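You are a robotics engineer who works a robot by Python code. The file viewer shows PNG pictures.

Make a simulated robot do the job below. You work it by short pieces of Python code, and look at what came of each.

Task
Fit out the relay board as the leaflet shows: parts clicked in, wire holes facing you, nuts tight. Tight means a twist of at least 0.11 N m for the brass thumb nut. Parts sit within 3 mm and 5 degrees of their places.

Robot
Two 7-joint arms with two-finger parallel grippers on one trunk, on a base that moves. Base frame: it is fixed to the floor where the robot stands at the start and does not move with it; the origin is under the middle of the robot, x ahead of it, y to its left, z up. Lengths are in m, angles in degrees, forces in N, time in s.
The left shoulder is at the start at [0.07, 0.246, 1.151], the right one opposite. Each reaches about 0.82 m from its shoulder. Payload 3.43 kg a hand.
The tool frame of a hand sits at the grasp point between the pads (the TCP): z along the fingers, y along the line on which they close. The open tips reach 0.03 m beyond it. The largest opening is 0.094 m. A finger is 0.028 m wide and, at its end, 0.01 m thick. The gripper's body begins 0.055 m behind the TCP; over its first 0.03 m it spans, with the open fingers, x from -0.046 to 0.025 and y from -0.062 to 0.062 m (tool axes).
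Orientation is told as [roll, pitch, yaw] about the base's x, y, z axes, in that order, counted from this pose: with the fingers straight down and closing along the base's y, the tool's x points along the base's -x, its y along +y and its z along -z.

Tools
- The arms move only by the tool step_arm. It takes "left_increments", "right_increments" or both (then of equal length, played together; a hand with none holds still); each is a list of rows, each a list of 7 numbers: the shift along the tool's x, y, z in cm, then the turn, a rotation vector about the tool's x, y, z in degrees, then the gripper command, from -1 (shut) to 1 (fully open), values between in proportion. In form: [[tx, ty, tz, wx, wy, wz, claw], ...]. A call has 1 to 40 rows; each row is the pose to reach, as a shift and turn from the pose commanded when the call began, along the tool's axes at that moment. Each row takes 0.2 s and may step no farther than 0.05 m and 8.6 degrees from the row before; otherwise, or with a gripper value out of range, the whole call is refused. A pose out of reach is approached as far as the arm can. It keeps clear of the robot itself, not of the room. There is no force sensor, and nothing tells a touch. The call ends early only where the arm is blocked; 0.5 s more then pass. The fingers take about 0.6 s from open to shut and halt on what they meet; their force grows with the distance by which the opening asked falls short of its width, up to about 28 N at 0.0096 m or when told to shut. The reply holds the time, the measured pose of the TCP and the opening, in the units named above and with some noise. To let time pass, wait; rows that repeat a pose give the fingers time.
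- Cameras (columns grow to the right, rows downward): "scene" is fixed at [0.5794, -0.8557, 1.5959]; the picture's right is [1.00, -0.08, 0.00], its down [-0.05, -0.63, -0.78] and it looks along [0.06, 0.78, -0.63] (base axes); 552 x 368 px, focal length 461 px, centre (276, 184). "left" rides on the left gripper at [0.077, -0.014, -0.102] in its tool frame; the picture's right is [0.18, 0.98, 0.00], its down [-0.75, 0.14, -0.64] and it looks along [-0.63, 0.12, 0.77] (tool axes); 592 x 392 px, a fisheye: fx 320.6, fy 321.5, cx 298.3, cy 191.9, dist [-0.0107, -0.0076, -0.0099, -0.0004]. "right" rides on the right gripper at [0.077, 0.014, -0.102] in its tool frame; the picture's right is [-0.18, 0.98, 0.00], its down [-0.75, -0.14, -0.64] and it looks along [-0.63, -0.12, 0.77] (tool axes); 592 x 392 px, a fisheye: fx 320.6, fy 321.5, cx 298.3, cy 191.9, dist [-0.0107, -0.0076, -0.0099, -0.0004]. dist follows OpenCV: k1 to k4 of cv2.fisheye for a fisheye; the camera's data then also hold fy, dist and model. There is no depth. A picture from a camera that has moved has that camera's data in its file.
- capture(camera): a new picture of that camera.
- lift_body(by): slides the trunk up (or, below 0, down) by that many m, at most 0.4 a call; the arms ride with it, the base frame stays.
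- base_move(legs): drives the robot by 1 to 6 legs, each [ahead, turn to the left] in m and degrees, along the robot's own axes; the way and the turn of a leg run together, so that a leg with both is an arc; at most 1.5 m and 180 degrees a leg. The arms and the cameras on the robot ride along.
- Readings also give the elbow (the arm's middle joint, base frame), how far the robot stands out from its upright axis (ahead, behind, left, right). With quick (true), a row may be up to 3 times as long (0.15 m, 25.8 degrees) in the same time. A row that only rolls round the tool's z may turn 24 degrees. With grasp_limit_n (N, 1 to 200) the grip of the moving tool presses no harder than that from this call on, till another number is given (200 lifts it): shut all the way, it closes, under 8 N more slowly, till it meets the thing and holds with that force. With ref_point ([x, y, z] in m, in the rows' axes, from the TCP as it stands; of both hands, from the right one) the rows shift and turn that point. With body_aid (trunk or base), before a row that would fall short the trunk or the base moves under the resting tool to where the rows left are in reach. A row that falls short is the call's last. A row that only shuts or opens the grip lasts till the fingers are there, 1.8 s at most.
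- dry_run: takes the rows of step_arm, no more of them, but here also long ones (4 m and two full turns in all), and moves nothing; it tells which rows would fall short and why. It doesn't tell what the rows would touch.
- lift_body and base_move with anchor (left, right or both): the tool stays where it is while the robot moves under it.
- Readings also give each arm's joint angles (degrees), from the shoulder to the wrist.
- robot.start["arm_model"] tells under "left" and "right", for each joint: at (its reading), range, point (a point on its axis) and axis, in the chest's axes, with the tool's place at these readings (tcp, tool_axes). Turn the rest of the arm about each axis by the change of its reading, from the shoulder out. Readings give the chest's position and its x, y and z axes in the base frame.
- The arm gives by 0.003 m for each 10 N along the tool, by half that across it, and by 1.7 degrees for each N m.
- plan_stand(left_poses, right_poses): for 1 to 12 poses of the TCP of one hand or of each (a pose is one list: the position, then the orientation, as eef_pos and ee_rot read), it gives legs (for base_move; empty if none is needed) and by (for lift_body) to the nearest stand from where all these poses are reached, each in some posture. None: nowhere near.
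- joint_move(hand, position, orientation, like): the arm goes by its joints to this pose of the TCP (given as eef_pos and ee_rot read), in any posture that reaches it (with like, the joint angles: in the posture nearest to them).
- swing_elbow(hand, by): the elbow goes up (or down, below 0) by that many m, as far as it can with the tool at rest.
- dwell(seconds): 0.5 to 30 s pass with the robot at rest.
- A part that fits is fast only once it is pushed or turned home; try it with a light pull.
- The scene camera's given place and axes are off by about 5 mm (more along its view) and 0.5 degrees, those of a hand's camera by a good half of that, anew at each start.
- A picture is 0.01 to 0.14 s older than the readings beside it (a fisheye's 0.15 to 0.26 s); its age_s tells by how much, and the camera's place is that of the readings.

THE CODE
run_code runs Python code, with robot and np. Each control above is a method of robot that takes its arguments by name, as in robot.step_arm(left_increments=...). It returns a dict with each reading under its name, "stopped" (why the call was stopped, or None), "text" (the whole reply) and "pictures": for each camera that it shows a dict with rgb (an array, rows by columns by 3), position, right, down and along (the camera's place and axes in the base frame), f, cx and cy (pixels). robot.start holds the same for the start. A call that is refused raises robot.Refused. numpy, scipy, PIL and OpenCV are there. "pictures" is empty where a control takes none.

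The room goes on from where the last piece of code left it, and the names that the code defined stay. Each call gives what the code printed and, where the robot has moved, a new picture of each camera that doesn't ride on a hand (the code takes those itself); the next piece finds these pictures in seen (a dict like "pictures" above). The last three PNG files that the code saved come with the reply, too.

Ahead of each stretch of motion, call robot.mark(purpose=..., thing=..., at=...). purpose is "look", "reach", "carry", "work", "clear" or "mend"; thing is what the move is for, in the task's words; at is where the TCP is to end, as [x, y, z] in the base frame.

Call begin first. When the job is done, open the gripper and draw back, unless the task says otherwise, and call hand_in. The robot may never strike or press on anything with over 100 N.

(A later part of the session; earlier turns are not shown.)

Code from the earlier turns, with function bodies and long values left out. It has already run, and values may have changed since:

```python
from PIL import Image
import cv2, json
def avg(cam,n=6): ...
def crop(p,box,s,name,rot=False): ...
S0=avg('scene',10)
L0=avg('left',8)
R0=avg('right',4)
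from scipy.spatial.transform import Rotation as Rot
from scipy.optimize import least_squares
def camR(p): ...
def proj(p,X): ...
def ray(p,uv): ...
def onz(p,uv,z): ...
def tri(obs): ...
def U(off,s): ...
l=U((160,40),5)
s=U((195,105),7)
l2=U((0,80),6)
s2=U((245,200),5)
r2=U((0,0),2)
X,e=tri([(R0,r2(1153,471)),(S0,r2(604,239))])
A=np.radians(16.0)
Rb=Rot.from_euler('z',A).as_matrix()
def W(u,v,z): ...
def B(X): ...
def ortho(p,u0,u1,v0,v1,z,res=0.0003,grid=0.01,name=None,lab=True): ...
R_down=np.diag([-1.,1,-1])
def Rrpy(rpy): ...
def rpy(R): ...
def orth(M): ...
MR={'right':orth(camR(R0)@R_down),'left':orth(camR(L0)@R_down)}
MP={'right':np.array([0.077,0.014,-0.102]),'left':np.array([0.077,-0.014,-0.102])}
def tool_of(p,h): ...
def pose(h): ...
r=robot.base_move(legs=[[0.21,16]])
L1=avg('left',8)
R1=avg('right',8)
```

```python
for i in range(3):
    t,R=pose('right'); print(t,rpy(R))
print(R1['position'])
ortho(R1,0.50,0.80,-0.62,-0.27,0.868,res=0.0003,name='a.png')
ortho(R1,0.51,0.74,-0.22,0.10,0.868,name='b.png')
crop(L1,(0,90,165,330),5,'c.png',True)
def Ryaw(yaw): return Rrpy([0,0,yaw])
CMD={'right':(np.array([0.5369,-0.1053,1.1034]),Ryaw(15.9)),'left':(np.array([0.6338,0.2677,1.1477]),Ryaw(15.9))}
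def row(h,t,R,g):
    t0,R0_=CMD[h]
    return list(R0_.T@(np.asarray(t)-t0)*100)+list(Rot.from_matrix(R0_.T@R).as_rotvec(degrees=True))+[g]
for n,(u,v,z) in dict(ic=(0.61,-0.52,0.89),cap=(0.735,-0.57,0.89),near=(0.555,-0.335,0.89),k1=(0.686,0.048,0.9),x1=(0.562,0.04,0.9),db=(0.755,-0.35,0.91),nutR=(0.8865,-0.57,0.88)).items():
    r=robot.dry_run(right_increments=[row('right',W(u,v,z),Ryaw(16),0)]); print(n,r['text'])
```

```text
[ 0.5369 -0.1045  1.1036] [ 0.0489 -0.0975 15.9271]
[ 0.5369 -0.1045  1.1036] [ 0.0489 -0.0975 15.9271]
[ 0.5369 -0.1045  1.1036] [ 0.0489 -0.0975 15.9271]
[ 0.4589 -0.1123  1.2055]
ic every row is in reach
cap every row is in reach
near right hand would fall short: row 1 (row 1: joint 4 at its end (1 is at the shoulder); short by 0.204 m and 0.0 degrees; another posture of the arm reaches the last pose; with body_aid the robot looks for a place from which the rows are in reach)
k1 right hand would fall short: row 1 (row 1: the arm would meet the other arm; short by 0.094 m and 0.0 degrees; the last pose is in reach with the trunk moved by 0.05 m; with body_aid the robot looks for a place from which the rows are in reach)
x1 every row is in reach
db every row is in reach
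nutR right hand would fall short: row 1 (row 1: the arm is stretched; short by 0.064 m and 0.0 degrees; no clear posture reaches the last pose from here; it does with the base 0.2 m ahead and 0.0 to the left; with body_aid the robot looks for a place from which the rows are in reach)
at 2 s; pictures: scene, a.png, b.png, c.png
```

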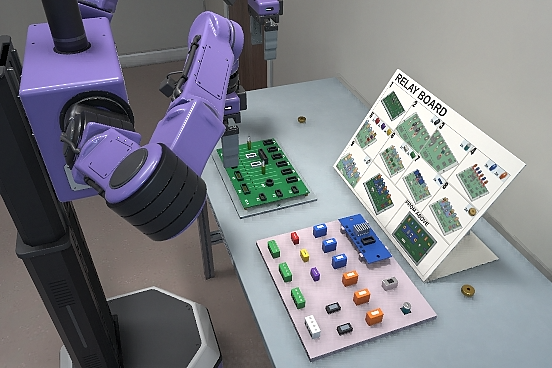

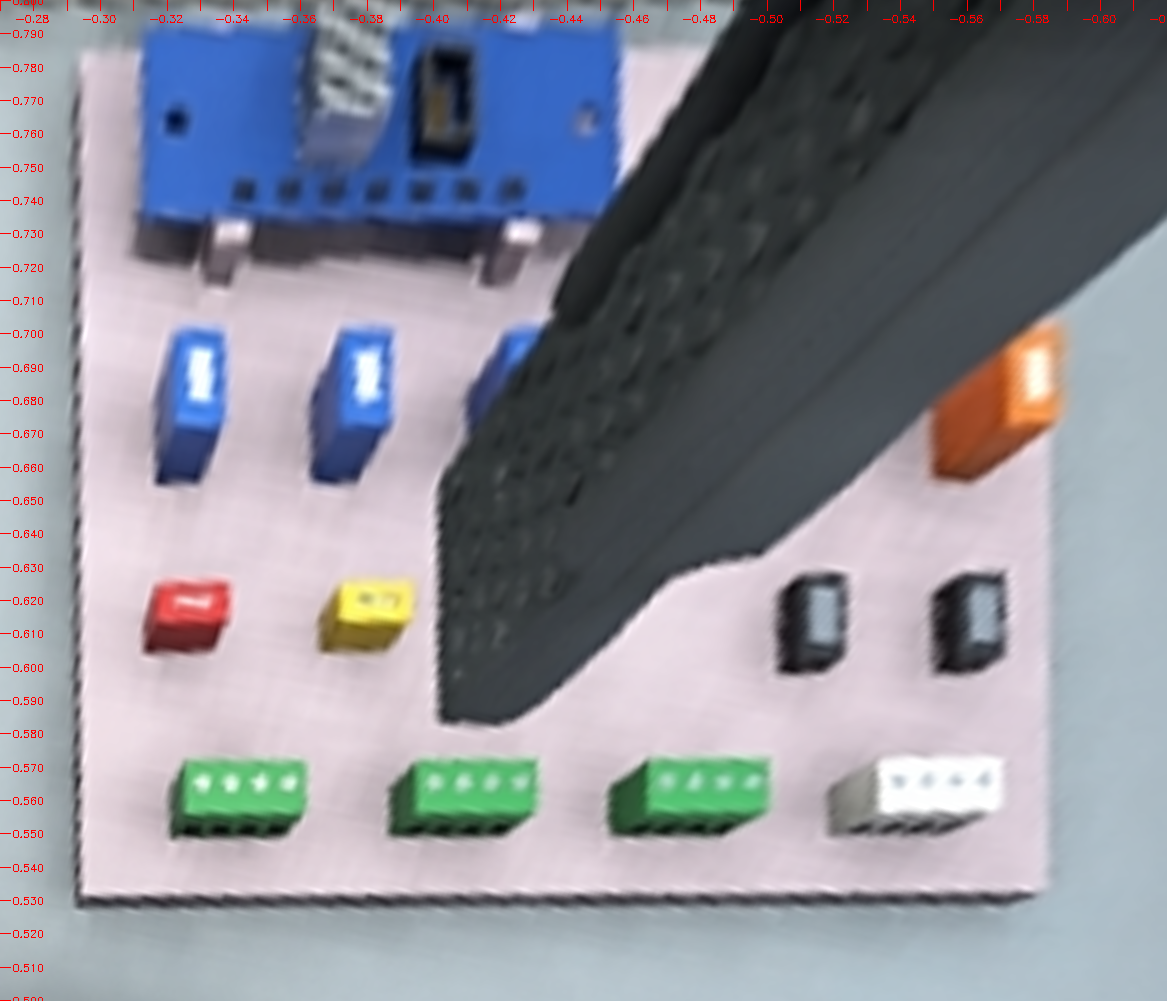

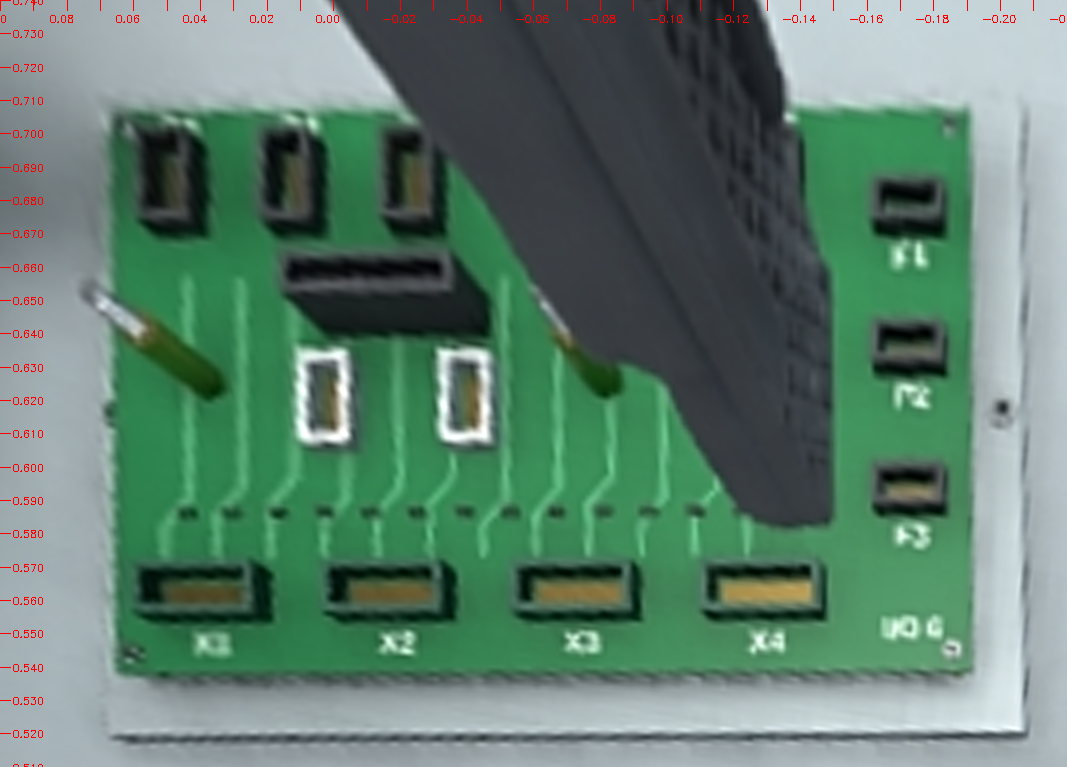

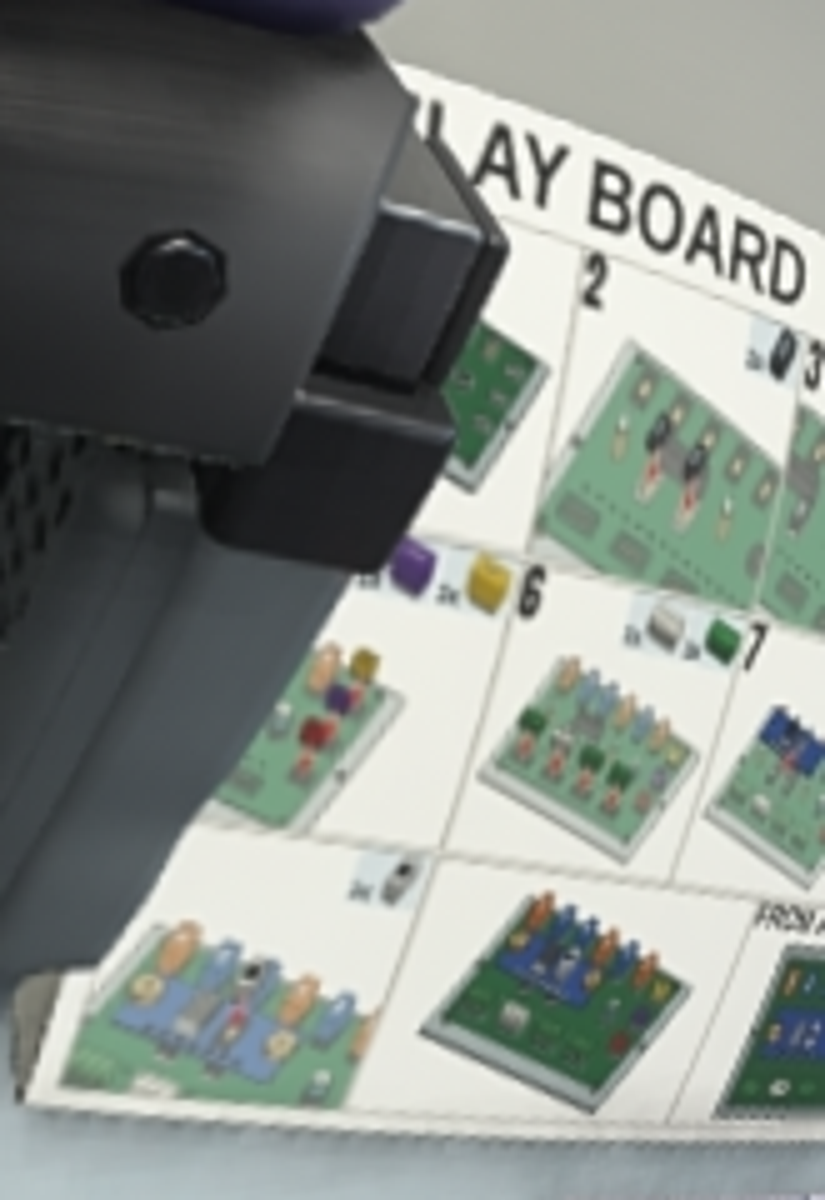

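```python
from scipy.spatial.transform import Slerp
def G(w): return float(np.clip(2*w/0.094-1,-1,1))
GRIP={'right':1.,'left':1.}
LOG=[]
def spline_path(pts,rad):
    # polyline with rounded corners, densely sampled
    pts=[np.asarray(p,float) for p in pts]; out=[pts[0]]
    for i in range(1,len(pts)-1):
        a,b,c=pts[i-1],pts[i],pts[i+1]
        la,lc=np.linalg.norm(a-b),np.linalg.norm(c-b)
        ra=min(rad,la*(0.5 if i>1 else 1.0)); rc=min(rad,lc*(0.5 if i<len(pts)-2 else 1.0))
        p0=b+(a-b)/la*ra; p2=b+(c-b)/lc*rc
        for s in np.linspace(0,1,30): out.append((1-s)**2*p0+2*s*(1-s)*b+s*s*p2)
    out.append(pts[-1]); return np.array(out)
def plan(h,pts,R=None,g=None,n=None,vmax=0.046,rad=0.04,gwin=(0,1),rwin=(0,1)):
    t0,R0_=CMD[h]; R=R0_ if R is None else R; g0=GRIP[h]; g=g0 if g is None else g
    P_=spline_path([t0]+list(pts),rad); d=np.r_[0,np.cumsum(np.linalg.norm(np.diff(P_,axis=0),axis=1))]; L=d[-1]
    rv=Rot.from_matrix(R0_.T@R).as_rotvec(); ang=np.degrees(np.linalg.norm(rv))
    def prof(n):
        k=np.arange(n)+0.5; w=np.minimum(1,np.minimum(k,n-k)/2.2); return np.cumsum(w)/w.sum()
    def win(s,w): return np.clip((s-w[0])/(w[1]-w[0]),0,1)
    if n is None:
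        n=1
        while True:
            s=np.r_[0,prof(n)]
            if np.diff(s).max()*L<=vmax and np.diff(win(s,rwin)).max()*ang<=8.3: break
            n+=1
    out=[]
    for s in prof(n):
        t=np.array([np.interp(s*L,d,P_[:,j]) for j in range(3)]) if L>1e-9 else t0
        out.append((t,R0_@Rot.from_rotvec(rv*win(s,rwin)).as_matrix(),g0+(g-g0)*win(s,gwin)))
    return out
def play(right=None,left=None,dry=False,**kw):
    seqs={h:list(s) for h,s in (('right',right),('left',left)) if s}
    n=max(len(s) for s in seqs.values())
    for s in seqs.values(): s+= [s[-1]]*(n-len(s))
    args={h+'_increments':[[float(x) for x in row(h,*q)] for q in s] for h,s in seqs.items()}
    if dry: return robot.dry_run(**args)['text']
    r=robot.step_arm(**args,**kw); LOG.append(r)
    if r['stopped']: print('STOPPED',r['text'])
    for h,s in seqs.items():
        CMD[h]=(np.array(s[-1][0]),s[-1][1]); GRIP[h]=s[-1][2]
        print(h,'t',r['time'],'cmd',B(CMD[h][0]),'read-cmd mm',np.round((B(r[h+'_eef_pos'])-B(CMD[h][0]))*1000,1),'rot',r[h+'_ee_rot'],'w',r[h+'_gripper_width'])
    return r
sr=plan('right',[W(0.58,-0.42,1.03),W(0.611,-0.513,0.935)],Ryaw(16),G(0.03),rad=0.1)
sl=plan('left',[W(0.69,0.26,1.12)],Ryaw(16),n=len(sr))
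print(len(sr),play(sr,sl,dry=True))
robot.mark(purpose='reach',thing='first black chip on the tray',at=W(0.611,-0.513,0.888).tolist())
r=play(sr,sl); print(r['text']); print(r['pictures'].keys())
R2=avg('right',10); t,R=tool_of(R2,'right'); print(B(t),rpy(R))
crop(R2,(0,0,592,392),2,'a.png',True)
```

```text
10 every row is in reach
right t 5.1 cmd [ 0.611 -0.513  0.935] read-cmd mm [-0.2  0.8 -1.2] rot [0.0, -0.2, 16.0] w 0.0306
left t 5.1 cmd [0.69 0.26 1.12] read-cmd mm [1.4 2.2 0.8] rot [0.0, 0.1, 15.9] w 0.094
time: 5.1
left_eef_pos: [0.5924, 0.4426, 1.1208]
left_ee_rot: [0.0, 0.1, 15.9]
left_gripper_width: 0.094
left_joint angles: [160.2, 36.4, 21.9, 99.9, -14.4, -91.2, 51.3]
left_elbow: [0.2637, 0.4685, 1.3668]
right_eef_pos: [0.7283, -0.324, 0.9338]
right_ee_rot: [0.0, -0.2, 16.0]
right_gripper_width: 0.0306
right_joint angles: [143.6, 97.9, 36.2, 109.1, -59.9, -111.6, 50.6]
right_elbow: [0.4248, -0.4619, 1.1201]
left joints allow a turn about the tool's z of: [290.0, -170.0]
right joints allow a turn about the tool's z of: [120.0, -230.0]
trunk travel left (down, up): [-0.731, 0.109]
robot x, y, heading: [0.2025, 0.0291, 16.0]
stands out: [0.547, 0.272, 0.486, 0.598]
chest position: [0.205, 0.0281, 1.1507]
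chest axes: [[0.9617, 0.274, -0.0002], [-0.274, 0.9617, 0.0001], [0.0002, 0.0, 1.0]]
dict_keys([])
[ 0.611  -0.5116  0.9341] [ 0.0211 -0.1116 16.0189]
at 5 s; pictures: scene, a.png
```

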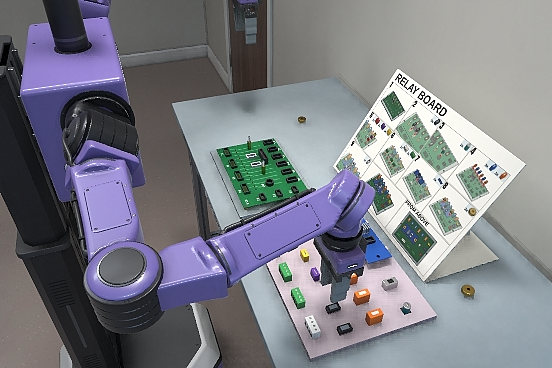

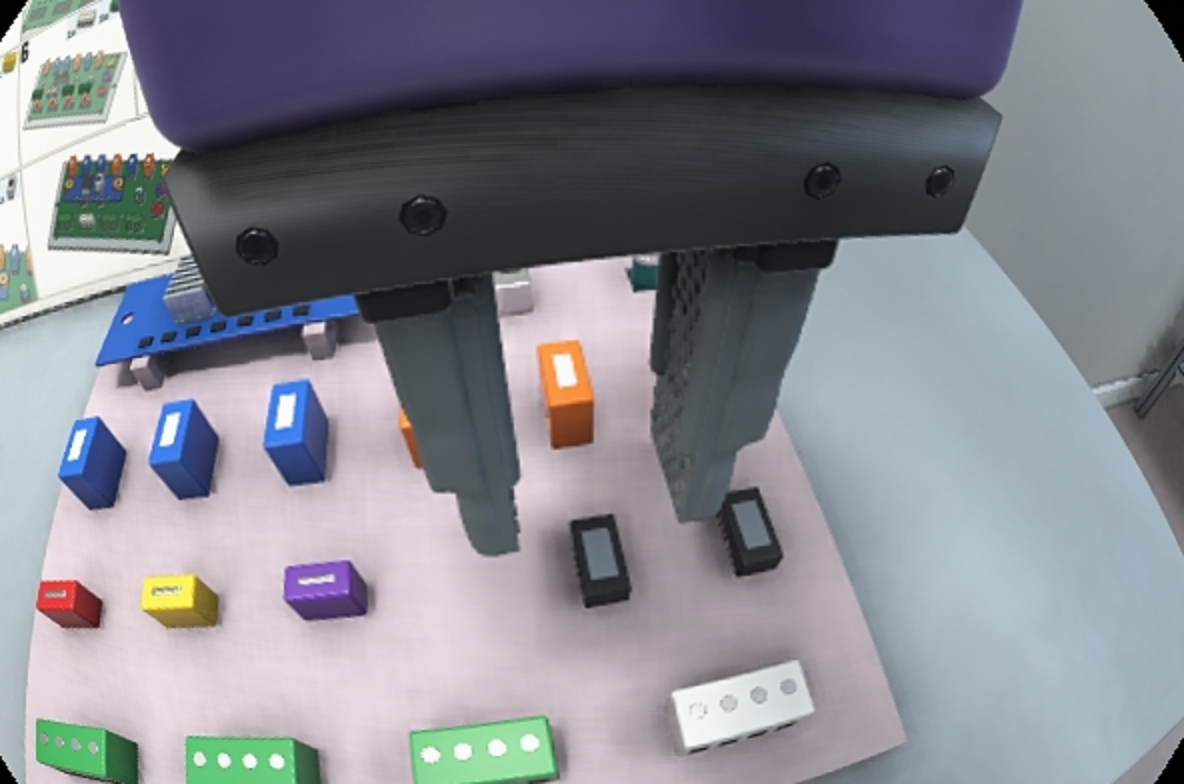

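```python
def toolcam(p,h,M=None,Pp=None):
    q=dict(p); M=MR[h] if M is None else M
    q['position']=MP[h] if Pp is None else Pp; q['right'],q['down'],q['along']=M; return q
def gridcrop(p,box,s,name=None,step=5,gain=1.0,gamma=1.0,pts=None,segs=None):
    # unrotated pixel crop with pixel ticks
    x0,y0,x1,y1=box
    xs=x0+np.arange(int((x1-x0)*s))/s; ys=y0+np.arange(int((y1-y0)*s))/s
    X,Y=np.meshgrid(xs,ys); im=cv2.remap(p['rgb'],X.astype(np.float32),Y.astype(np.float32),cv2.INTER_CUBIC)
    im=np.clip(255*((im/255.)**gamma)*gain,0,255).astype(np.uint8)
    for g in range(int(np.ceil(x0/step))*step,int(x1),step):
        x=int((g-x0)*s); cv2.line(im,(x,0),(x,8),(255,0,0),1)
        if g%(2*step)==0: cv2.putText(im,str(g),(x-12,20),0,0.4,(255,0,0),1)
    for g in range(int(np.ceil(y0/step))*step,int(y1),step):
        y=int((g-y0)*s); cv2.line(im,(0,y),(8,y),(255,0,0),1)
        if g%(2*step)==0: cv2.putText(im,str(g),(10,y+4),0,0.4,(255,0,0),1)
    if pts is not None:
        for q in pts: cv2.drawMarker(im,(int(round((q[0]-x0)*s)),int(round((q[1]-y0)*s))),(255,0,255),cv2.MARKER_CROSS,9,1)
    if segs is not None:
        for sg in segs: cv2.polylines(im,[np.round((np.asarray(sg)-[x0,y0])*s*16).astype(np.int32)],False,(255,0,255),1,cv2.LINE_AA,4)
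    if name: Image.fromarray(im).save(name)
    return im
def tipsegs(q,w):
    out=[]
    for sg in(1,-1):
        a=sg*w/2;b=sg*(w/2+0.01)
        out.append(proj(q,[[.014,a,-0.02],[.014,a,.03],[.014,b,.03],[.014,b,-0.02]])); out.append(proj(q,[[.014,a,.03],[-.014,a,.03],[-.014,a,-0.02]]))
    return out
q=toolcam(R2,'right')
gridcrop(R2,(195,75,395,215),6,'a.png',gamma=0.7,segs=tipsegs(q,0.0306))
i1=gridcrop(R1,(145,120,225,230),7,gamma=0.6,segs=tipsegs(q,0.094)); i2=gridcrop(R1,(385,90,465,200),7,gamma=0.6,segs=tipsegs(q,0.094))
Image.fromarray(np.hstack([i1,i2])).save('b.png')
i1=gridcrop(R0,(145,120,225,230),7,gamma=0.6); i2=gridcrop(R0,(385,90,465,200),7,gamma=0.6)
Image.fromarray(np.hstack([i1,i2])).save('c.png')
```

```text
at 5 s; pictures: a.png, b.png, c.png
```

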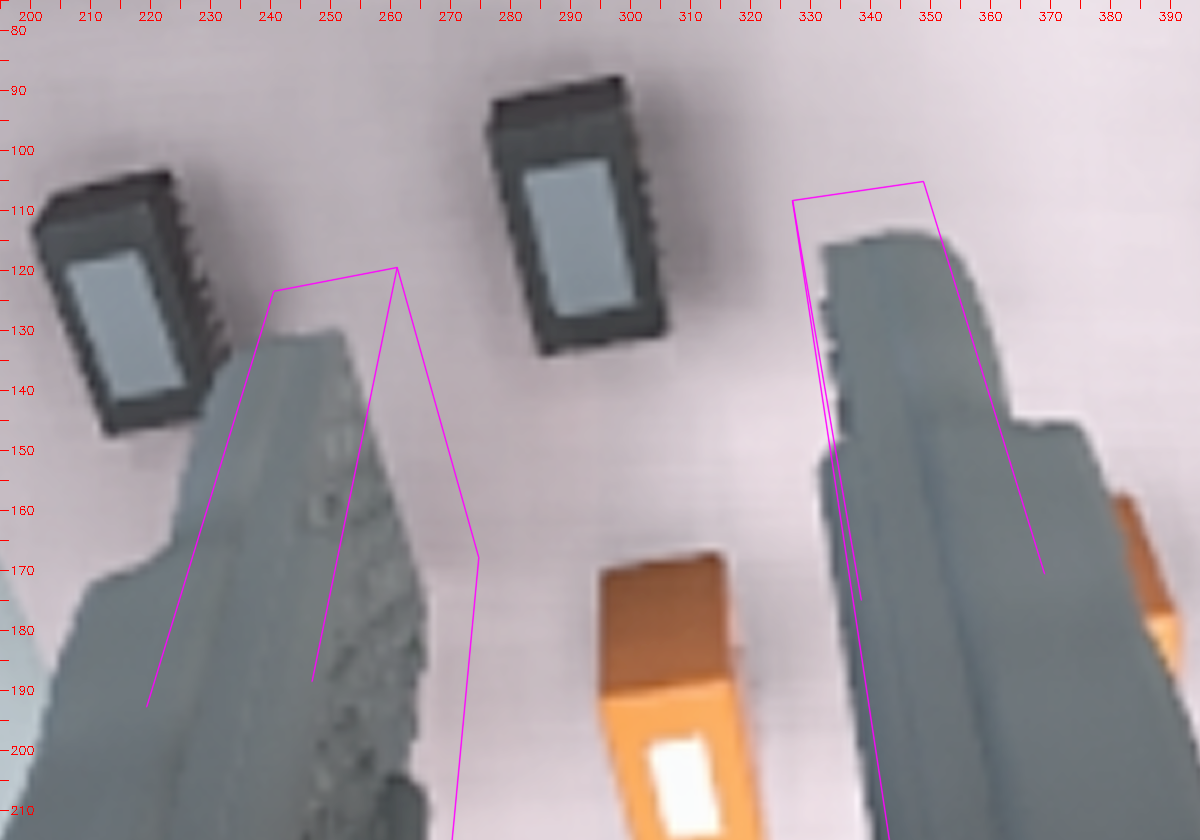

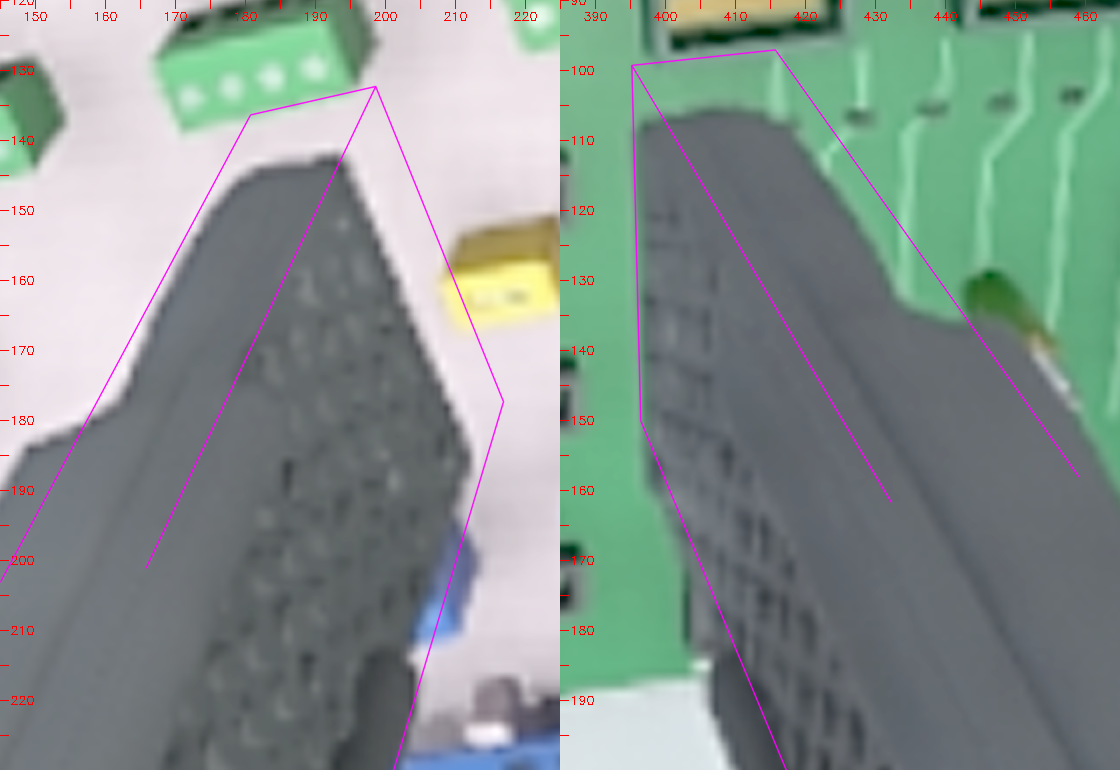

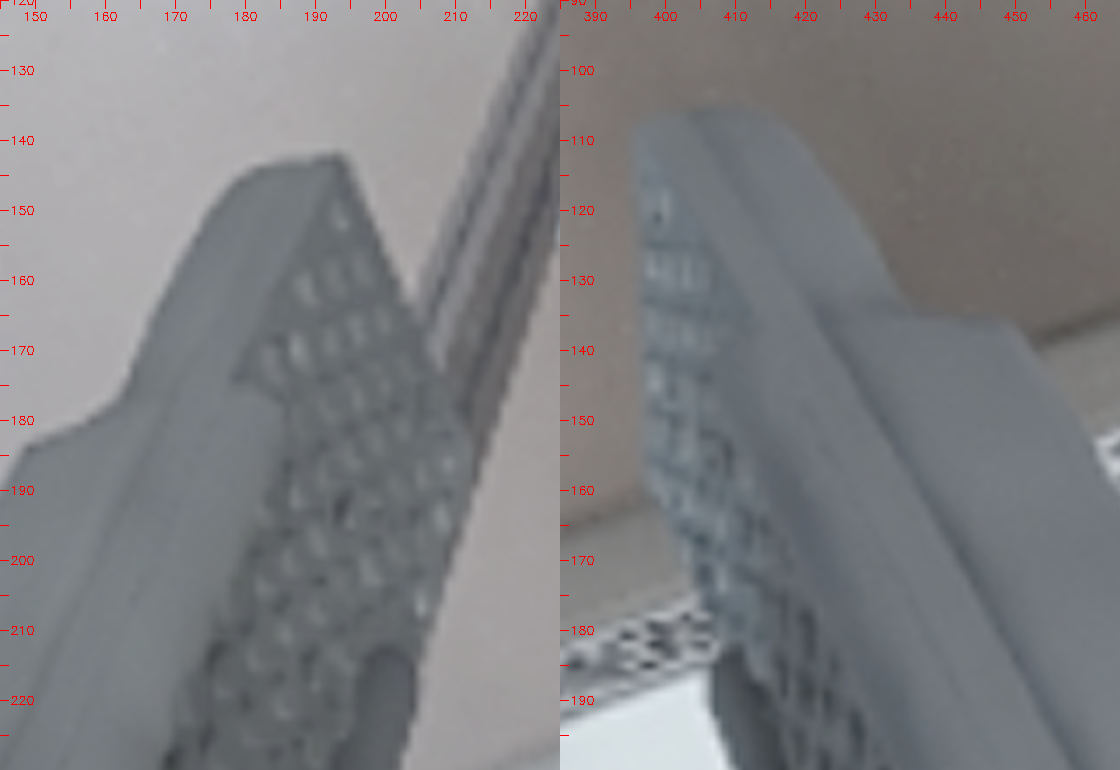

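```python
q=toolcam(R2,'right')
def shifted(q,d): 
    a=dict(q); a['position']=q['position']+d; return a
dw=(0.094-0.0306)/2
for n,sg,a,b in [('-near',-1,(194.2,141.8),(252.3,129.7)),('-far',-1,(212.6,185),(266.3,174)),('+near',1,(395.3,107.8),(332,115.7)),('-step',-1,(148.5,183.5),(210,171.5)),('+step',1,(449,136.5),(375,145.5))]:
    print(n,tri([(q,np.array(b)),(shifted(q,np.array([0,-sg*dw,0])),np.array(a))]))
ortho(R2,0.53,0.74,-0.60,-0.30,0.866,res=0.00025,name='a.png')
```

```text
-near (array([ 0.0067, -0.0222,  0.0355]), [array([0.0347, 0.1889]), array([-0.0352, -0.1792])])
-far (array([-0.0216, -0.0219,  0.0353]), [array([0.2333, 1.186 ]), array([-0.2274, -1.1352])])
+near (array([0.0056, 0.0172, 0.0382]), [array([0.0407, 0.269 ]), array([-0.0368, -0.2669])])
-step (array([ 0.0075, -0.0368,  0.0037]), [array([0.0546, 0.313 ]), array([-0.0522, -0.2884])])
+step (array([0.0076, 0.0316, 0.0037]), [array([0.0321, 0.2266]), array([-0.0293, -0.2192])])
at 5 s; pictures: a.png
```

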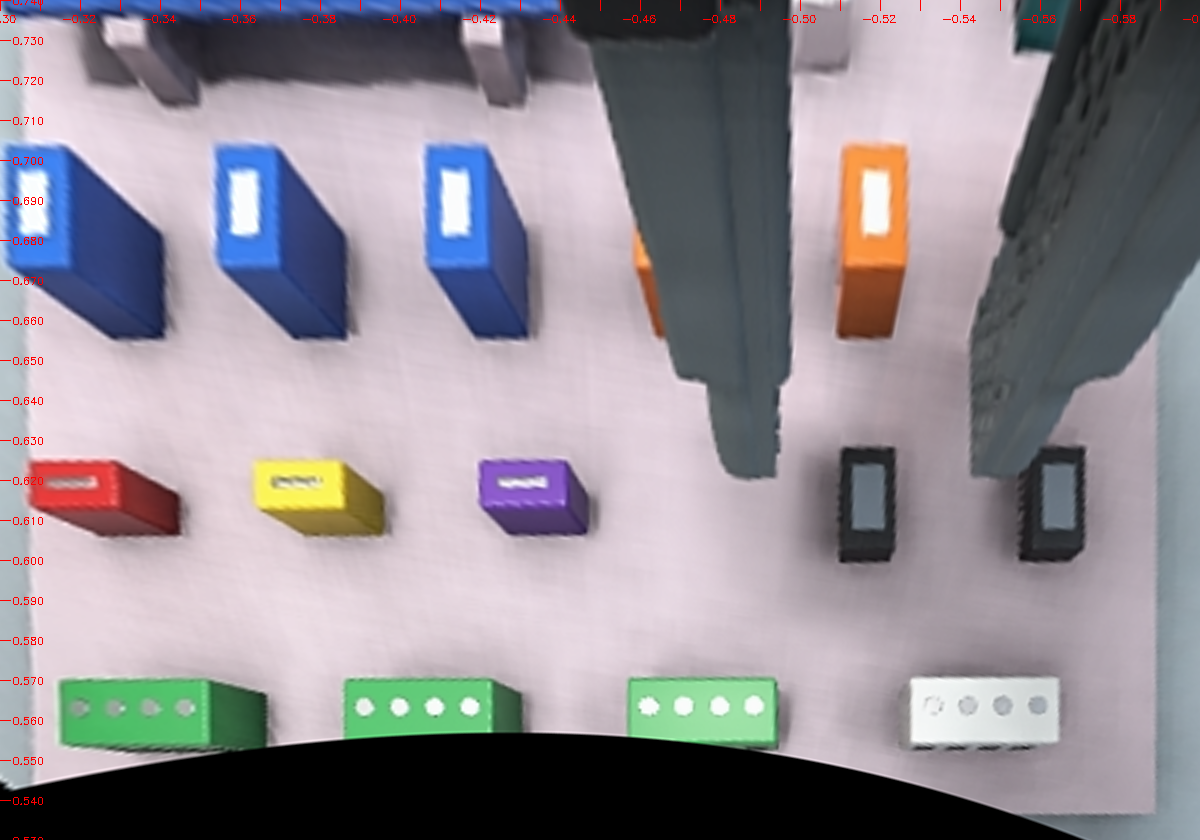

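```python
R2b=avg('right',6); print(np.abs(R2b['rgb'].astype(float)-R2['rgb']).mean(), R2b['position'],R2['position'],R2b['age_s'])
S2=avg('scene',6)
def boxsegs(p,t,R,x0,x1,y0,y1,z0,z1):
    c=np.array([[x,y,z] for x in(x0,x1) for y in(y0,y1) for z in(z0,z1)]); c=t+c@R.T
    E=[(0,1),(2,3),(4,5),(6,7),(0,2),(1,3),(4,6),(5,7),(0,4),(1,5),(2,6),(3,7)]
    return [proj(p,np.linspace(c[a],c[b],5)) for a,b in E]
t=W(0.6109,-0.512,0.934); R=Ryaw(16)
sg=boxsegs(S2,t,R,-.014,.014,-.0253,-.0153,0,.03)+boxsegs(S2,t,R,-.014,.014,.0153,.0253,0,.03)
i1=gridcrop(S2,(315,265,365,340),11,segs=sg); i2=gridcrop(S2,(315,265,365,340),11)
Image.fromarray(np.hstack([i1,i2])).save('a.png')
t=np.array([0.2841,-0.2192,1.1036]); R=Ryaw(0)
sg=boxsegs(S0,t,R,-.014,.014,-.057,-.047,0,.03)+boxsegs(S0,t,R,-.014,.014,.047,.057,0,.03)
i1=gridcrop(S0,(40,150,100,225),9,segs=sg); i2=gridcrop(S0,(40,150,100,225),9)
Image.fromarray(np.hstack([i1,i2])).save('b.png')
q=toolcam(L1,'left')
i1=gridcrop(L1,(130,90,210,200),7,gamma=0.6,segs=tipsegs(q,0.094)); i2=gridcrop(L1,(370,120,450,230),7,gamma=0.6,segs=tipsegs(q,0.094))
Image.fromarray(np.hstack([i1,i2])).save('c.png')
```

```text
1.4831526360544218 [ 0.6503 -0.3313  1.036 ] [ 0.6503 -0.3313  1.036 ] 0.231
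at 5 s; pictures: a.png, b.png, c.png
```

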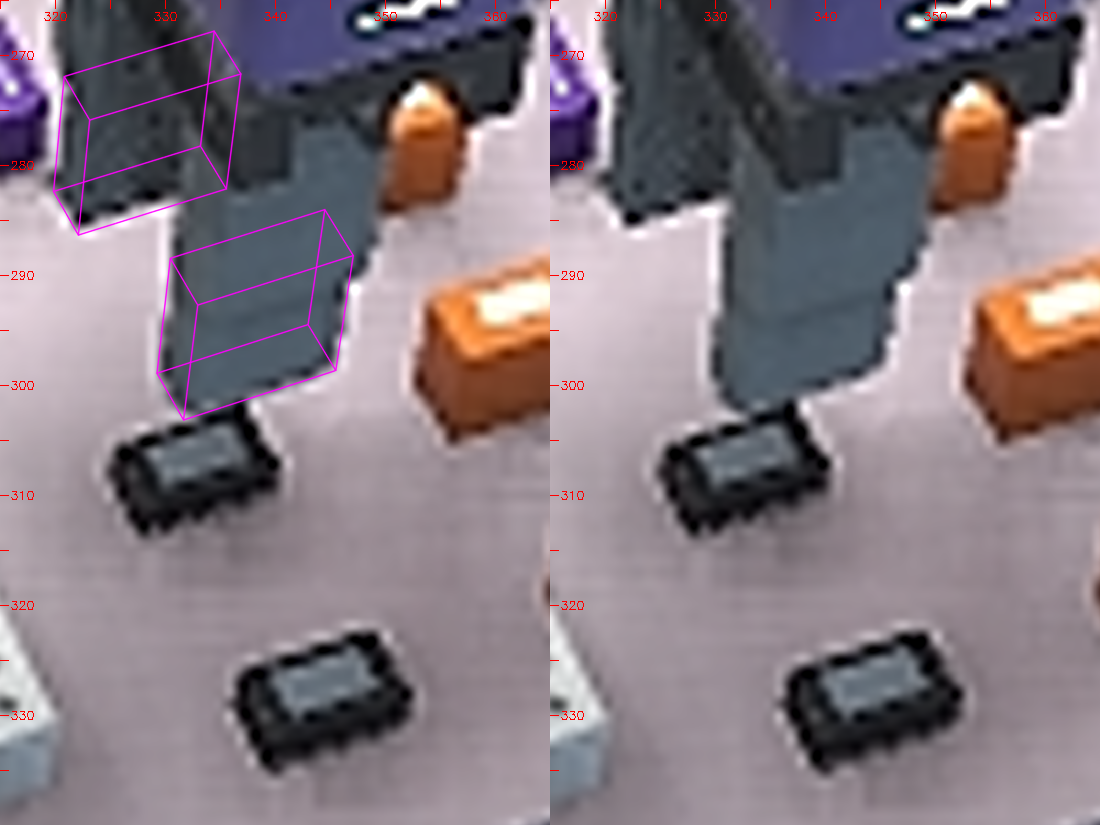

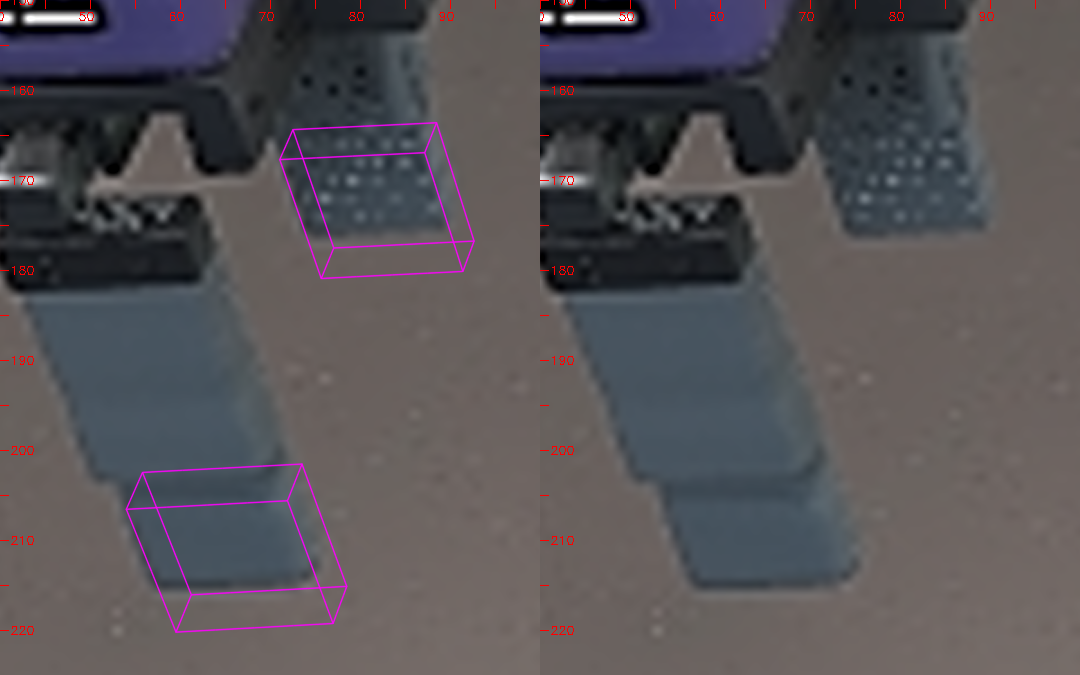

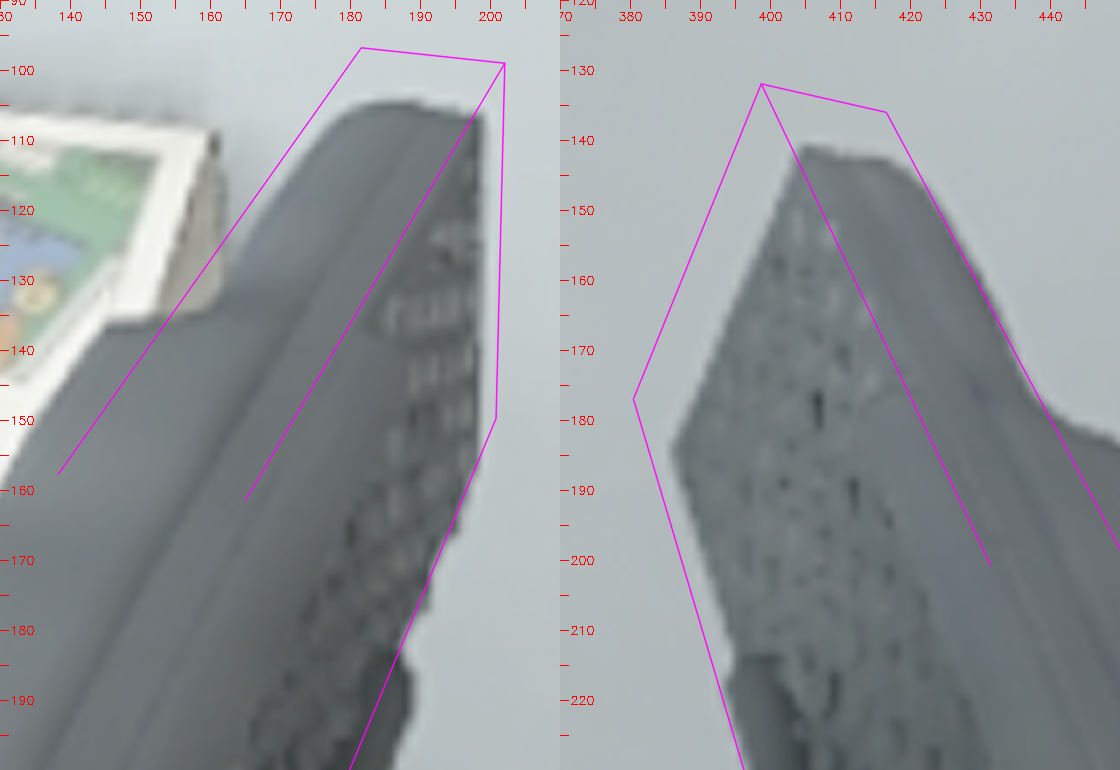

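```python
def patch(p,c,hu,hv,res=0.0002):
    us=c[0]+np.arange(hu,-hu-1e-9,-res); vs=c[1]+np.arange(hv,-hv-1e-9,-res)
    VV,UU=np.meshgrid(vs,us); X=np.stack([UU,VV,np.full_like(UU,c[2])],-1)@Rb.T
    uv=proj(p,X).astype(np.float32)
    return cv2.remap(p['rgb'],uv[...,0],uv[...,1],cv2.INTER_CUBIC,borderMode=cv2.BORDER_CONSTANT),UU,VV
VIEWS={'S0':S0,'L0':L0,'L1':L1,'R1':R1,'R2':R2}
F={}
for i in range(6): F[f'rel{i}']=np.array([0.6745,-0.3272-0.0474*i,0.881])
F['ic0']=np.array([0.6145,-0.516,0.8655]);F['ic1']=np.array([0.6145,-0.5625,0.8655])
F['s0']=np.array([0.621,0.003,0.868]);F['s1']=np.array([0.621,-0.039,0.868])
for i in range(3): F[f'fu{i}']=np.array([0.615,-0.326-0.0548*i,0.874])
for i in range(4): F[f'te{i}']=np.array([0.561,-0.342-0.0673*i,0.874])
rows=[]
for vn,p in VIEWS.items():
    ims=[]
    for fn,c in F.items():
        im,_,_=patch(p,c,0.02,0.02 if fn[:2]=='te' else 0.014,0.00035); im=im.copy()
        cv2.drawMarker(im,(im.shape[1]//2,im.shape[0]//2),(255,0,255),cv2.MARKER_CROSS,9,1); cv2.putText(im,vn+fn,(0,10),0,0.35,(255,0,0)); ims.append(im)
    rows.append(np.hstack(ims))
Image.fromarray(np.vstack(rows)).save('a.png')
```

```text
at 5 s; pictures: a.png
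```

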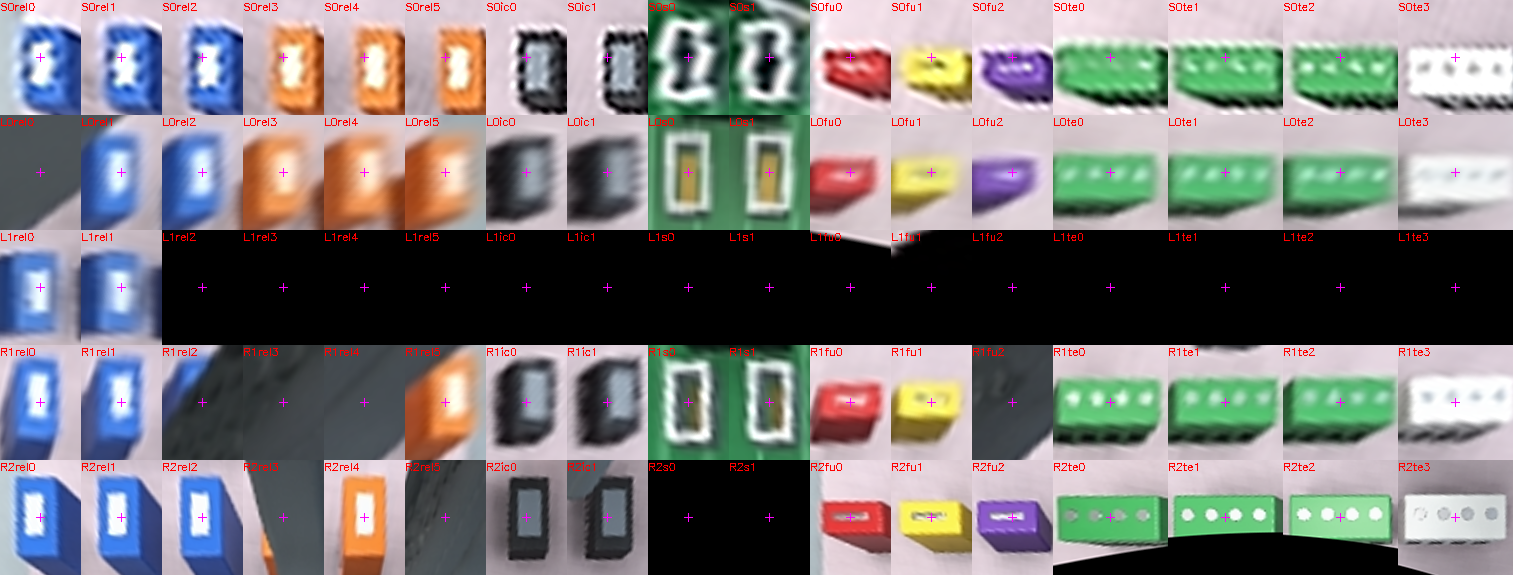

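```python
def subpeak(m):
    y,x=np.unravel_index(np.argmax(m),m.shape); dy=dx=0
    if 0<y<m.shape[0]-1: dy=0.5*(m[y-1,x]-m[y+1,x])/(m[y-1,x]-2*m[y,x]+m[y+1,x])
    if 0<x<m.shape[1]-1: dx=0.5*(m[y,x-1]-m[y,x+1])/(m[y,x-1]-2*m[y,x]+m[y,x+1])
    return y+dy,x+dx,m[y,x]
def rectm(UU,VV,lu,lv,res=0.0002): return np.clip((lu/2-abs(UU))/res+.5,0,1)*np.clip((lv/2-abs(VV))/res+.5,0,1)
def match(p,c,tf,hu,hv,chan,search=0.006,res=0.0002,blur=0.0006):
    im,UU,VV=patch(p,c,hu+search,hv+search,res); g=chan(im.astype(np.float32)).astype(np.float32)
    us=np.arange(hu,-hu-1e-9,-res); vs=np.arange(hv,-hv-1e-9,-res); V_,U_=np.meshgrid(vs,us)
    T=cv2.GaussianBlur(tf(U_,V_).astype(np.float32),(0,0),blur/res,borderType=cv2.BORDER_REPLICATE)
    m=cv2.matchTemplate(g,T,cv2.TM_CCOEFF_NORMED); y,x,sc=subpeak(m)
    return np.array([c[0]+search-y*res,c[1]+search-x*res,c[2]]),sc
mn=lambda im: im.min(-1); gray=lambda im: im.mean(-1)
def findF(p,fn,c):
    if fn[:3]=='rel': return match(p,c,lambda u,v:rectm(u,v,0.015,0.0065),0.0105,0.006,mn)
    if fn[:2]=='ic': return match(p,c,lambda u,v:rectm(u,v,0.016,0.0078),0.0104,0.0054,gray)
    if fn in('s0','s1'): return match(p,c,lambda u,v:rectm(u,v,0.0285,0.0155)-rectm(u,v,0.0225,0.0095),0.017,0.011,mn)
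    if fn[:2]=='te':
        im,sc=match(p,c,lambda u,v:sum((np.hypot(u,v-k*0.0088)<0.0022)*1. for k in(-1.5,-.5,.5,1.5)),0.004,0.0166,(lambda im:-mn(im)) if fn=='te3' else mn,search=0.005); return im,sc
use={'S0':'rel0 rel1 rel2 rel3 rel4 rel5 ic0 ic1 s0 s1 te1 te2','L0':'rel1 rel2 rel3 rel4 ic0 ic1 s0 s1 te0 te1 te2','L1':'rel0 rel1','R1':'rel0 rel1 rel5 ic0 ic1 s0 s1 te0 te1 te2 te3','R2':'rel0 rel1 rel2 rel4 ic0 ic1 te0 te1 te2 te3'}
OBS=[]
for vn,fs in use.items():
    for fn in fs.split():
        X,sc=findF(VIEWS[vn],fn,F[fn]); OBS.append((vn,fn,proj(VIEWS[vn],Rb@X)))
        if sc<0.8: print(vn,fn,X,sc)
# hand-picked corners
for fn,a,b,c in [('pNR',l(88,228),s(350,722),None),('pNL',l(1087,122),s(150,312),None),('pFL',l(1069,663),s(552,232),None),('pFR',l(238,727),s(803,612),None)]:
    OBS+= [('L0',fn,a),('S0',fn,b)]; F[fn]=B(tri([(L0,a),(S0,b)])[0])
def camof(vn): return {'S':'scene','L':'left','R':'right'}[vn[0]]
def corr(p,d,e=None):
    # d: mount error in camera axes (shift, rotvec); e: pose noise in base axes
    q=dict(p); C=orth(camR(p)); C2=Rot.from_rotvec(d[3:]).as_matrix().T@C; pos=p['position']+C.T@d[:3]
    if e is not None: C2=C2@Rot.from_rotvec(e[3:]).as_matrix().T; pos=pos+e[:3]
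    q['position']=pos; q['right'],q['down'],q['along']=C2; return q
def bundle(OBS,extra=None,nx=0,x0e=None):
    fn=sorted({o[1] for o in OBS}); vn=sorted({o[0] for o in OBS if o[0][0]!='S'})
    def unpack(x):
        D={c:x[6*i:6*i+6] for i,c in enumerate(['scene','left','right'])}; k=18
        E={v:x[k+6*i:k+6*i+6] for i,v in enumerate(vn)}; k+=6*len(vn)
        X={f:x[k+3*i:k+3*i+3] for i,f in enumerate(fn)}; k+=3*len(fn); return D,E,X,x[k:]
    def res(x):
        D,E,X,ex=unpack(x); r=[]
        Q={v:corr(VIEWS[v],D[camof(v)],E.get(v)) for v in {o[0] for o in OBS}}
        for v,f,uv in OBS: r+=list((proj(Q[v],Rb@X[f])-uv)/(0.5 if f[0]=='p' else 0.2))
        for c,k in(('scene',1),('left',.55),('right',.55)): r+=list(D[c]/(k*np.array([.003,.003,.006,.005,.005,.005])))
        for v in vn: r+=list(E[v]/np.array([.0007]*3+[.001]*3))
        if extra: r+=list(extra(D,E,X,ex))
        return np.array(r)
    x0=np.r_[np.zeros(18+6*len(vn)),np.concatenate([F[f] for f in fn]),x0e if x0e is not None else []]
    so=least_squares(res,x0,loss='soft_l1',x_scale=0.001); cov=np.linalg.inv(so.jac.T@so.jac)
    return unpack(so.x),unpack(np.sqrt(np.diag(cov))),so
(D,E,X,_),(sD,sE,sX,_),so=bundle(OBS)
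print(so.cost,len(so.fun))
for c in D: print(c,D[c][:3]*1000,np.degrees(D[c][3:]),sD[c][:3]*1000)
for v in E: print(v,E[v][:3]*1000,np.degrees(E[v][3:]))
for f in X: print(f,X[f],sX[f]*1000)
Sq=corr(S2,D['scene']); Rq=corr(R2,D['right'],E['R2'])
for n,a,b in [('+near',(322.1,285.6),(332,115.7)),('-near',(329.7,298.6),(252.3,129.7))]:
    Y,e=tri([(Sq,np.array(a)),(Rq,np.array(b))]); print(n,B(Y),B(Y)-np.array([0.611,-0.512,0.934]),e)
```

```text
S0 s0 [0.6199 0.0044 0.868 ] 0.75078076
S0 s1 [ 0.6198 -0.0379  0.868 ] 0.7621078
R2 te3 [ 0.5623 -0.5437  0.874 ] 0.56040734
8.32251389789042 150
scene [0.8175 0.5119 2.8396] [ 0.1505 -0.0439 -0.5567] [2.5265 2.4815 3.5483]
left [-1.0005  0.0786  0.3595] [-0.0167  0.1031 -0.0738] [1.5213 1.3569 2.3328]
right [ 0.4797 -0.0766 -1.8288] [ 0.0837 -0.0264  0.1164] [1.4448 1.2996 2.5051]
L0 [-0.2007 -0.2291  0.0214] [-0.0006  0.0087  0.0035]
L1 [ 0.2238  0.1368 -0.0244] [ 0.0067 -0.0088  0.0108]
R1 [ 0.1111  0.6384 -0.4446] [ 0.0387  0.0102 -0.0088]
R2 [-0.1792 -0.4776  0.5282] [-0.0316  0.0002 -0.003 ]
ic0 [ 0.6148 -0.5169  0.8664] [1.9761 1.7832 2.4038]
ic1 [ 0.6148 -0.565   0.8663] [2.0077 1.8596 2.4357]
pFL [0.7085 0.0708 0.8645] [3.0528 2.1513 3.8481]
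pFR [ 0.7088 -0.1887  0.8647] [2.3338 1.7439 2.8255]
pNL [0.5388 0.0703 0.865 ] [2.2171 2.0395 3.9855]
pNR [ 0.5401 -0.1888  0.8634] [2.0593 1.7239 2.8554]
rel0 [ 0.6745 -0.3247  0.8826] [1.9388 1.6202 2.3474]
rel1 [ 0.6746 -0.3727  0.8822] [1.9533 1.6479 2.3441]
rel2 [ 0.6746 -0.4207  0.8822] [1.9927 1.6897 2.3757]
rel3 [ 0.6746 -0.469   0.8821] [2.0318 1.7743 2.4023]
rel4 [ 0.6749 -0.517   0.8818] [2.0523 1.7974 2.424 ]
rel5 [ 0.6747 -0.5654  0.8819] [2.0725 1.8866 2.451 ]
s0 [0.6187 0.0026 0.8722] [2.182  1.6406 3.0294]
s1 [ 0.6189 -0.0393  0.8718] [2.1172 1.5652 2.8878]
te0 [ 0.5606 -0.3397  0.8753] [1.8611 1.6012 2.3085]
te1 [ 0.5606 -0.4079  0.8753] [1.8781 1.6507 2.3072]
te2 [ 0.5607 -0.476   0.8754] [1.9077 1.7116 2.3338]
te3 [ 0.5606 -0.5434  0.8759] [1.9512 1.8165 2.4522]
+near [ 0.5993 -0.4943  0.9071] [-0.0117  0.0177 -0.0269] [array([-0.1591,  0.1294]), array([0.245 , 0.8023])]
-near [ 0.5969 -0.5302  0.9132] [-0.0141 -0.0182 -0.0208] [array([-0.3644,  0.2724]), array([0.5105, 1.7494])]
at 5 s; pictures: none, as the robot has not moved
```

```python
def extra(D,E,X,ex):
    a,zt,h94,h30,xs,zs,so_=ex; r=[]
    qr=corr(toolcam(R2,'right'),D['right']); ql=corr(toolcam(L1,'left'),D['left'])
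    for q,Pt,uv,sg in [(qr,(a,-h94,zt),(194.2,141.8),.5),(qr,(-a,-h94,zt),(212.6,185),1),(qr,(a,h94,zt),(395.6,107.6),.5),
        (qr,(a,-h30,zt),(252.3,129.7),.5),(qr,(-a,-h30,zt),(266.3,174),1),(qr,(a,h30,zt),(332,115.7),.5),
        (qr,(xs,-h94-so_,zs),(148.5,183.5),.7),(qr,(xs,h94+so_,zs),(449,136.5),.7),(qr,(xs,-h30-so_,zs),(210,171.5),.7),(qr,(xs,h30+so_,zs),(375,145.5),.7),
        (ql,(a,-h94,zt),(198.6,106.5),.5),(ql,(a,h94,zt),(404.2,141),.5),(ql,(-a,h94,zt),(385.8,184.5),1),(ql,(xs,-h94-so_,zs),(145,136.3),.7)]:
        r+=list((proj(q,np.array(Pt))-uv)/sg)
    Sq=corr(S2,D['scene']); t,R=tool_of(R2,'right'); t=t+E['R2'][:3]
    for Pt,uv in [((a,h30,zt),(322.1,285.6)),((a,-h30,zt),(329.7,298.6))]: r+=list((proj(Sq,t+R@np.array(Pt))-uv)/0.6)
    t,R=tool_of(R0,'right')
    for Pt,uv in [((a,h94,zt),(73.8,176.3)),((-a,h94,zt),(89.7,175.8))]: r+=list((proj(corr(S0,D['scene']),t+R@np.array(Pt))-uv)/0.6)
    r.append((xs-0.014)/0.002)
    return r
(D,E,X,ex),(sD,sE,sX,sex),so=bundle(OBS,extra,x0e=[.013,.025,.047,.018,.014,-.005,.014])
print(so.cost,len(so.fun),ex*1000,sex*1000); print(np.round(so.fun[-37:],1))
for c in D: print(c,D[c][:3]*1000,np.degrees(D[c][3:]),sD[c][:3]*1000)
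for v in E: print(v,E[v][:3]*1000,np.degrees(E[v][3:]))
for f in X: print(f,X[f],sX[f]*1000)
```

```text
15.114518137425577 187 [13.2677 23.0459 47.3075 18.1255 13.9571 -6.5784 13.4012] [0.2453 1.701  0.4548 0.2232 0.6175 1.8611 0.4479]
[ 0.1 -0.6 -0.2 -0.7  0.8 -0.2 -0.1 -0.1  0.   1.6 -0.3  0.9  0.1 -0.1 -0.3 -0.5  0.1  0.6 -0.   0.4  0.4  0.1 -0.   0.2 -0.3  0.  -0.4 -0.4 -1.5 -1.4 -0.2
  2.1  0.6  0.3 -0.7  0.2 -0. ]
scene [-0.2097  1.5935  3.9773] [ 0.2348 -0.0068 -0.6912] [2.0975 2.3321 2.4882]
left [-0.9946 -0.2369  0.2554] [-0.0547  0.0989 -0.0961] [0.3186 1.0493 1.6026]
right [ 1.0544  0.5357 -2.2996] [ 0.0997 -0.0068  0.086 ] [0.2962 1.0681 1.5977]
L0 [-0.1377 -0.1336  0.0859] [-0.0014  0.0033  0.0137]
L1 [0.2192 0.0997 0.0159] [ 0.0031 -0.0095  0.01  ]
R1 [ 0.0986  0.3993 -0.7567] [ 0.0276  0.0116 -0.0141]
R2 [-0.203  -0.5907  0.3446] [-0.0306  0.0086  0.0061]
ic0 [ 0.6149 -0.5164  0.867 ] [0.9869 0.8944 2.0428]
ic1 [ 0.6149 -0.5644  0.867 ] [1.0214 0.9845 2.0684]
pFL [0.7079 0.0707 0.8655] [2.199  1.4228 3.3774]
pFR [ 0.7085 -0.1884  0.8655] [1.4512 1.0315 2.4426]
pNL [0.5386 0.0702 0.8656] [1.2571 1.2961 3.2413]
pNR [ 0.5401 -0.1887  0.8638] [1.2172 1.0025 2.4225]
rel0 [ 0.6744 -0.3242  0.8832] [0.9896 0.7358 2.0014]
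rel1 [ 0.6746 -0.3722  0.8829] [0.9893 0.761  1.9971]
rel2 [ 0.6746 -0.4203  0.8828] [1.0308 0.8134 2.0224]
rel3 [ 0.6746 -0.4685  0.8828] [1.0792 0.9357 2.0601]
rel4 [ 0.6749 -0.5164  0.8825] [1.1178 0.9192 2.0708]
rel5 [ 0.6747 -0.5647  0.8827] [1.144  1.0466 2.1027]
s0 [0.6184 0.0026 0.8729] [1.0655 0.7871 2.374 ]
s1 [ 0.6187 -0.0392  0.8725] [1.0121 0.7057 2.2746]
te0 [ 0.5606 -0.3393  0.8759] [0.8637 0.692  1.9421]
te1 [ 0.5607 -0.4075  0.8759] [0.8652 0.7398 1.9474]
te2 [ 0.5608 -0.4755  0.876 ] [0.8881 0.8068 1.9776]
te3 [ 0.5607 -0.5429  0.8765] [0.929  0.941  2.1058]
at 5 s; pictures: none, as the robot has not moved
```

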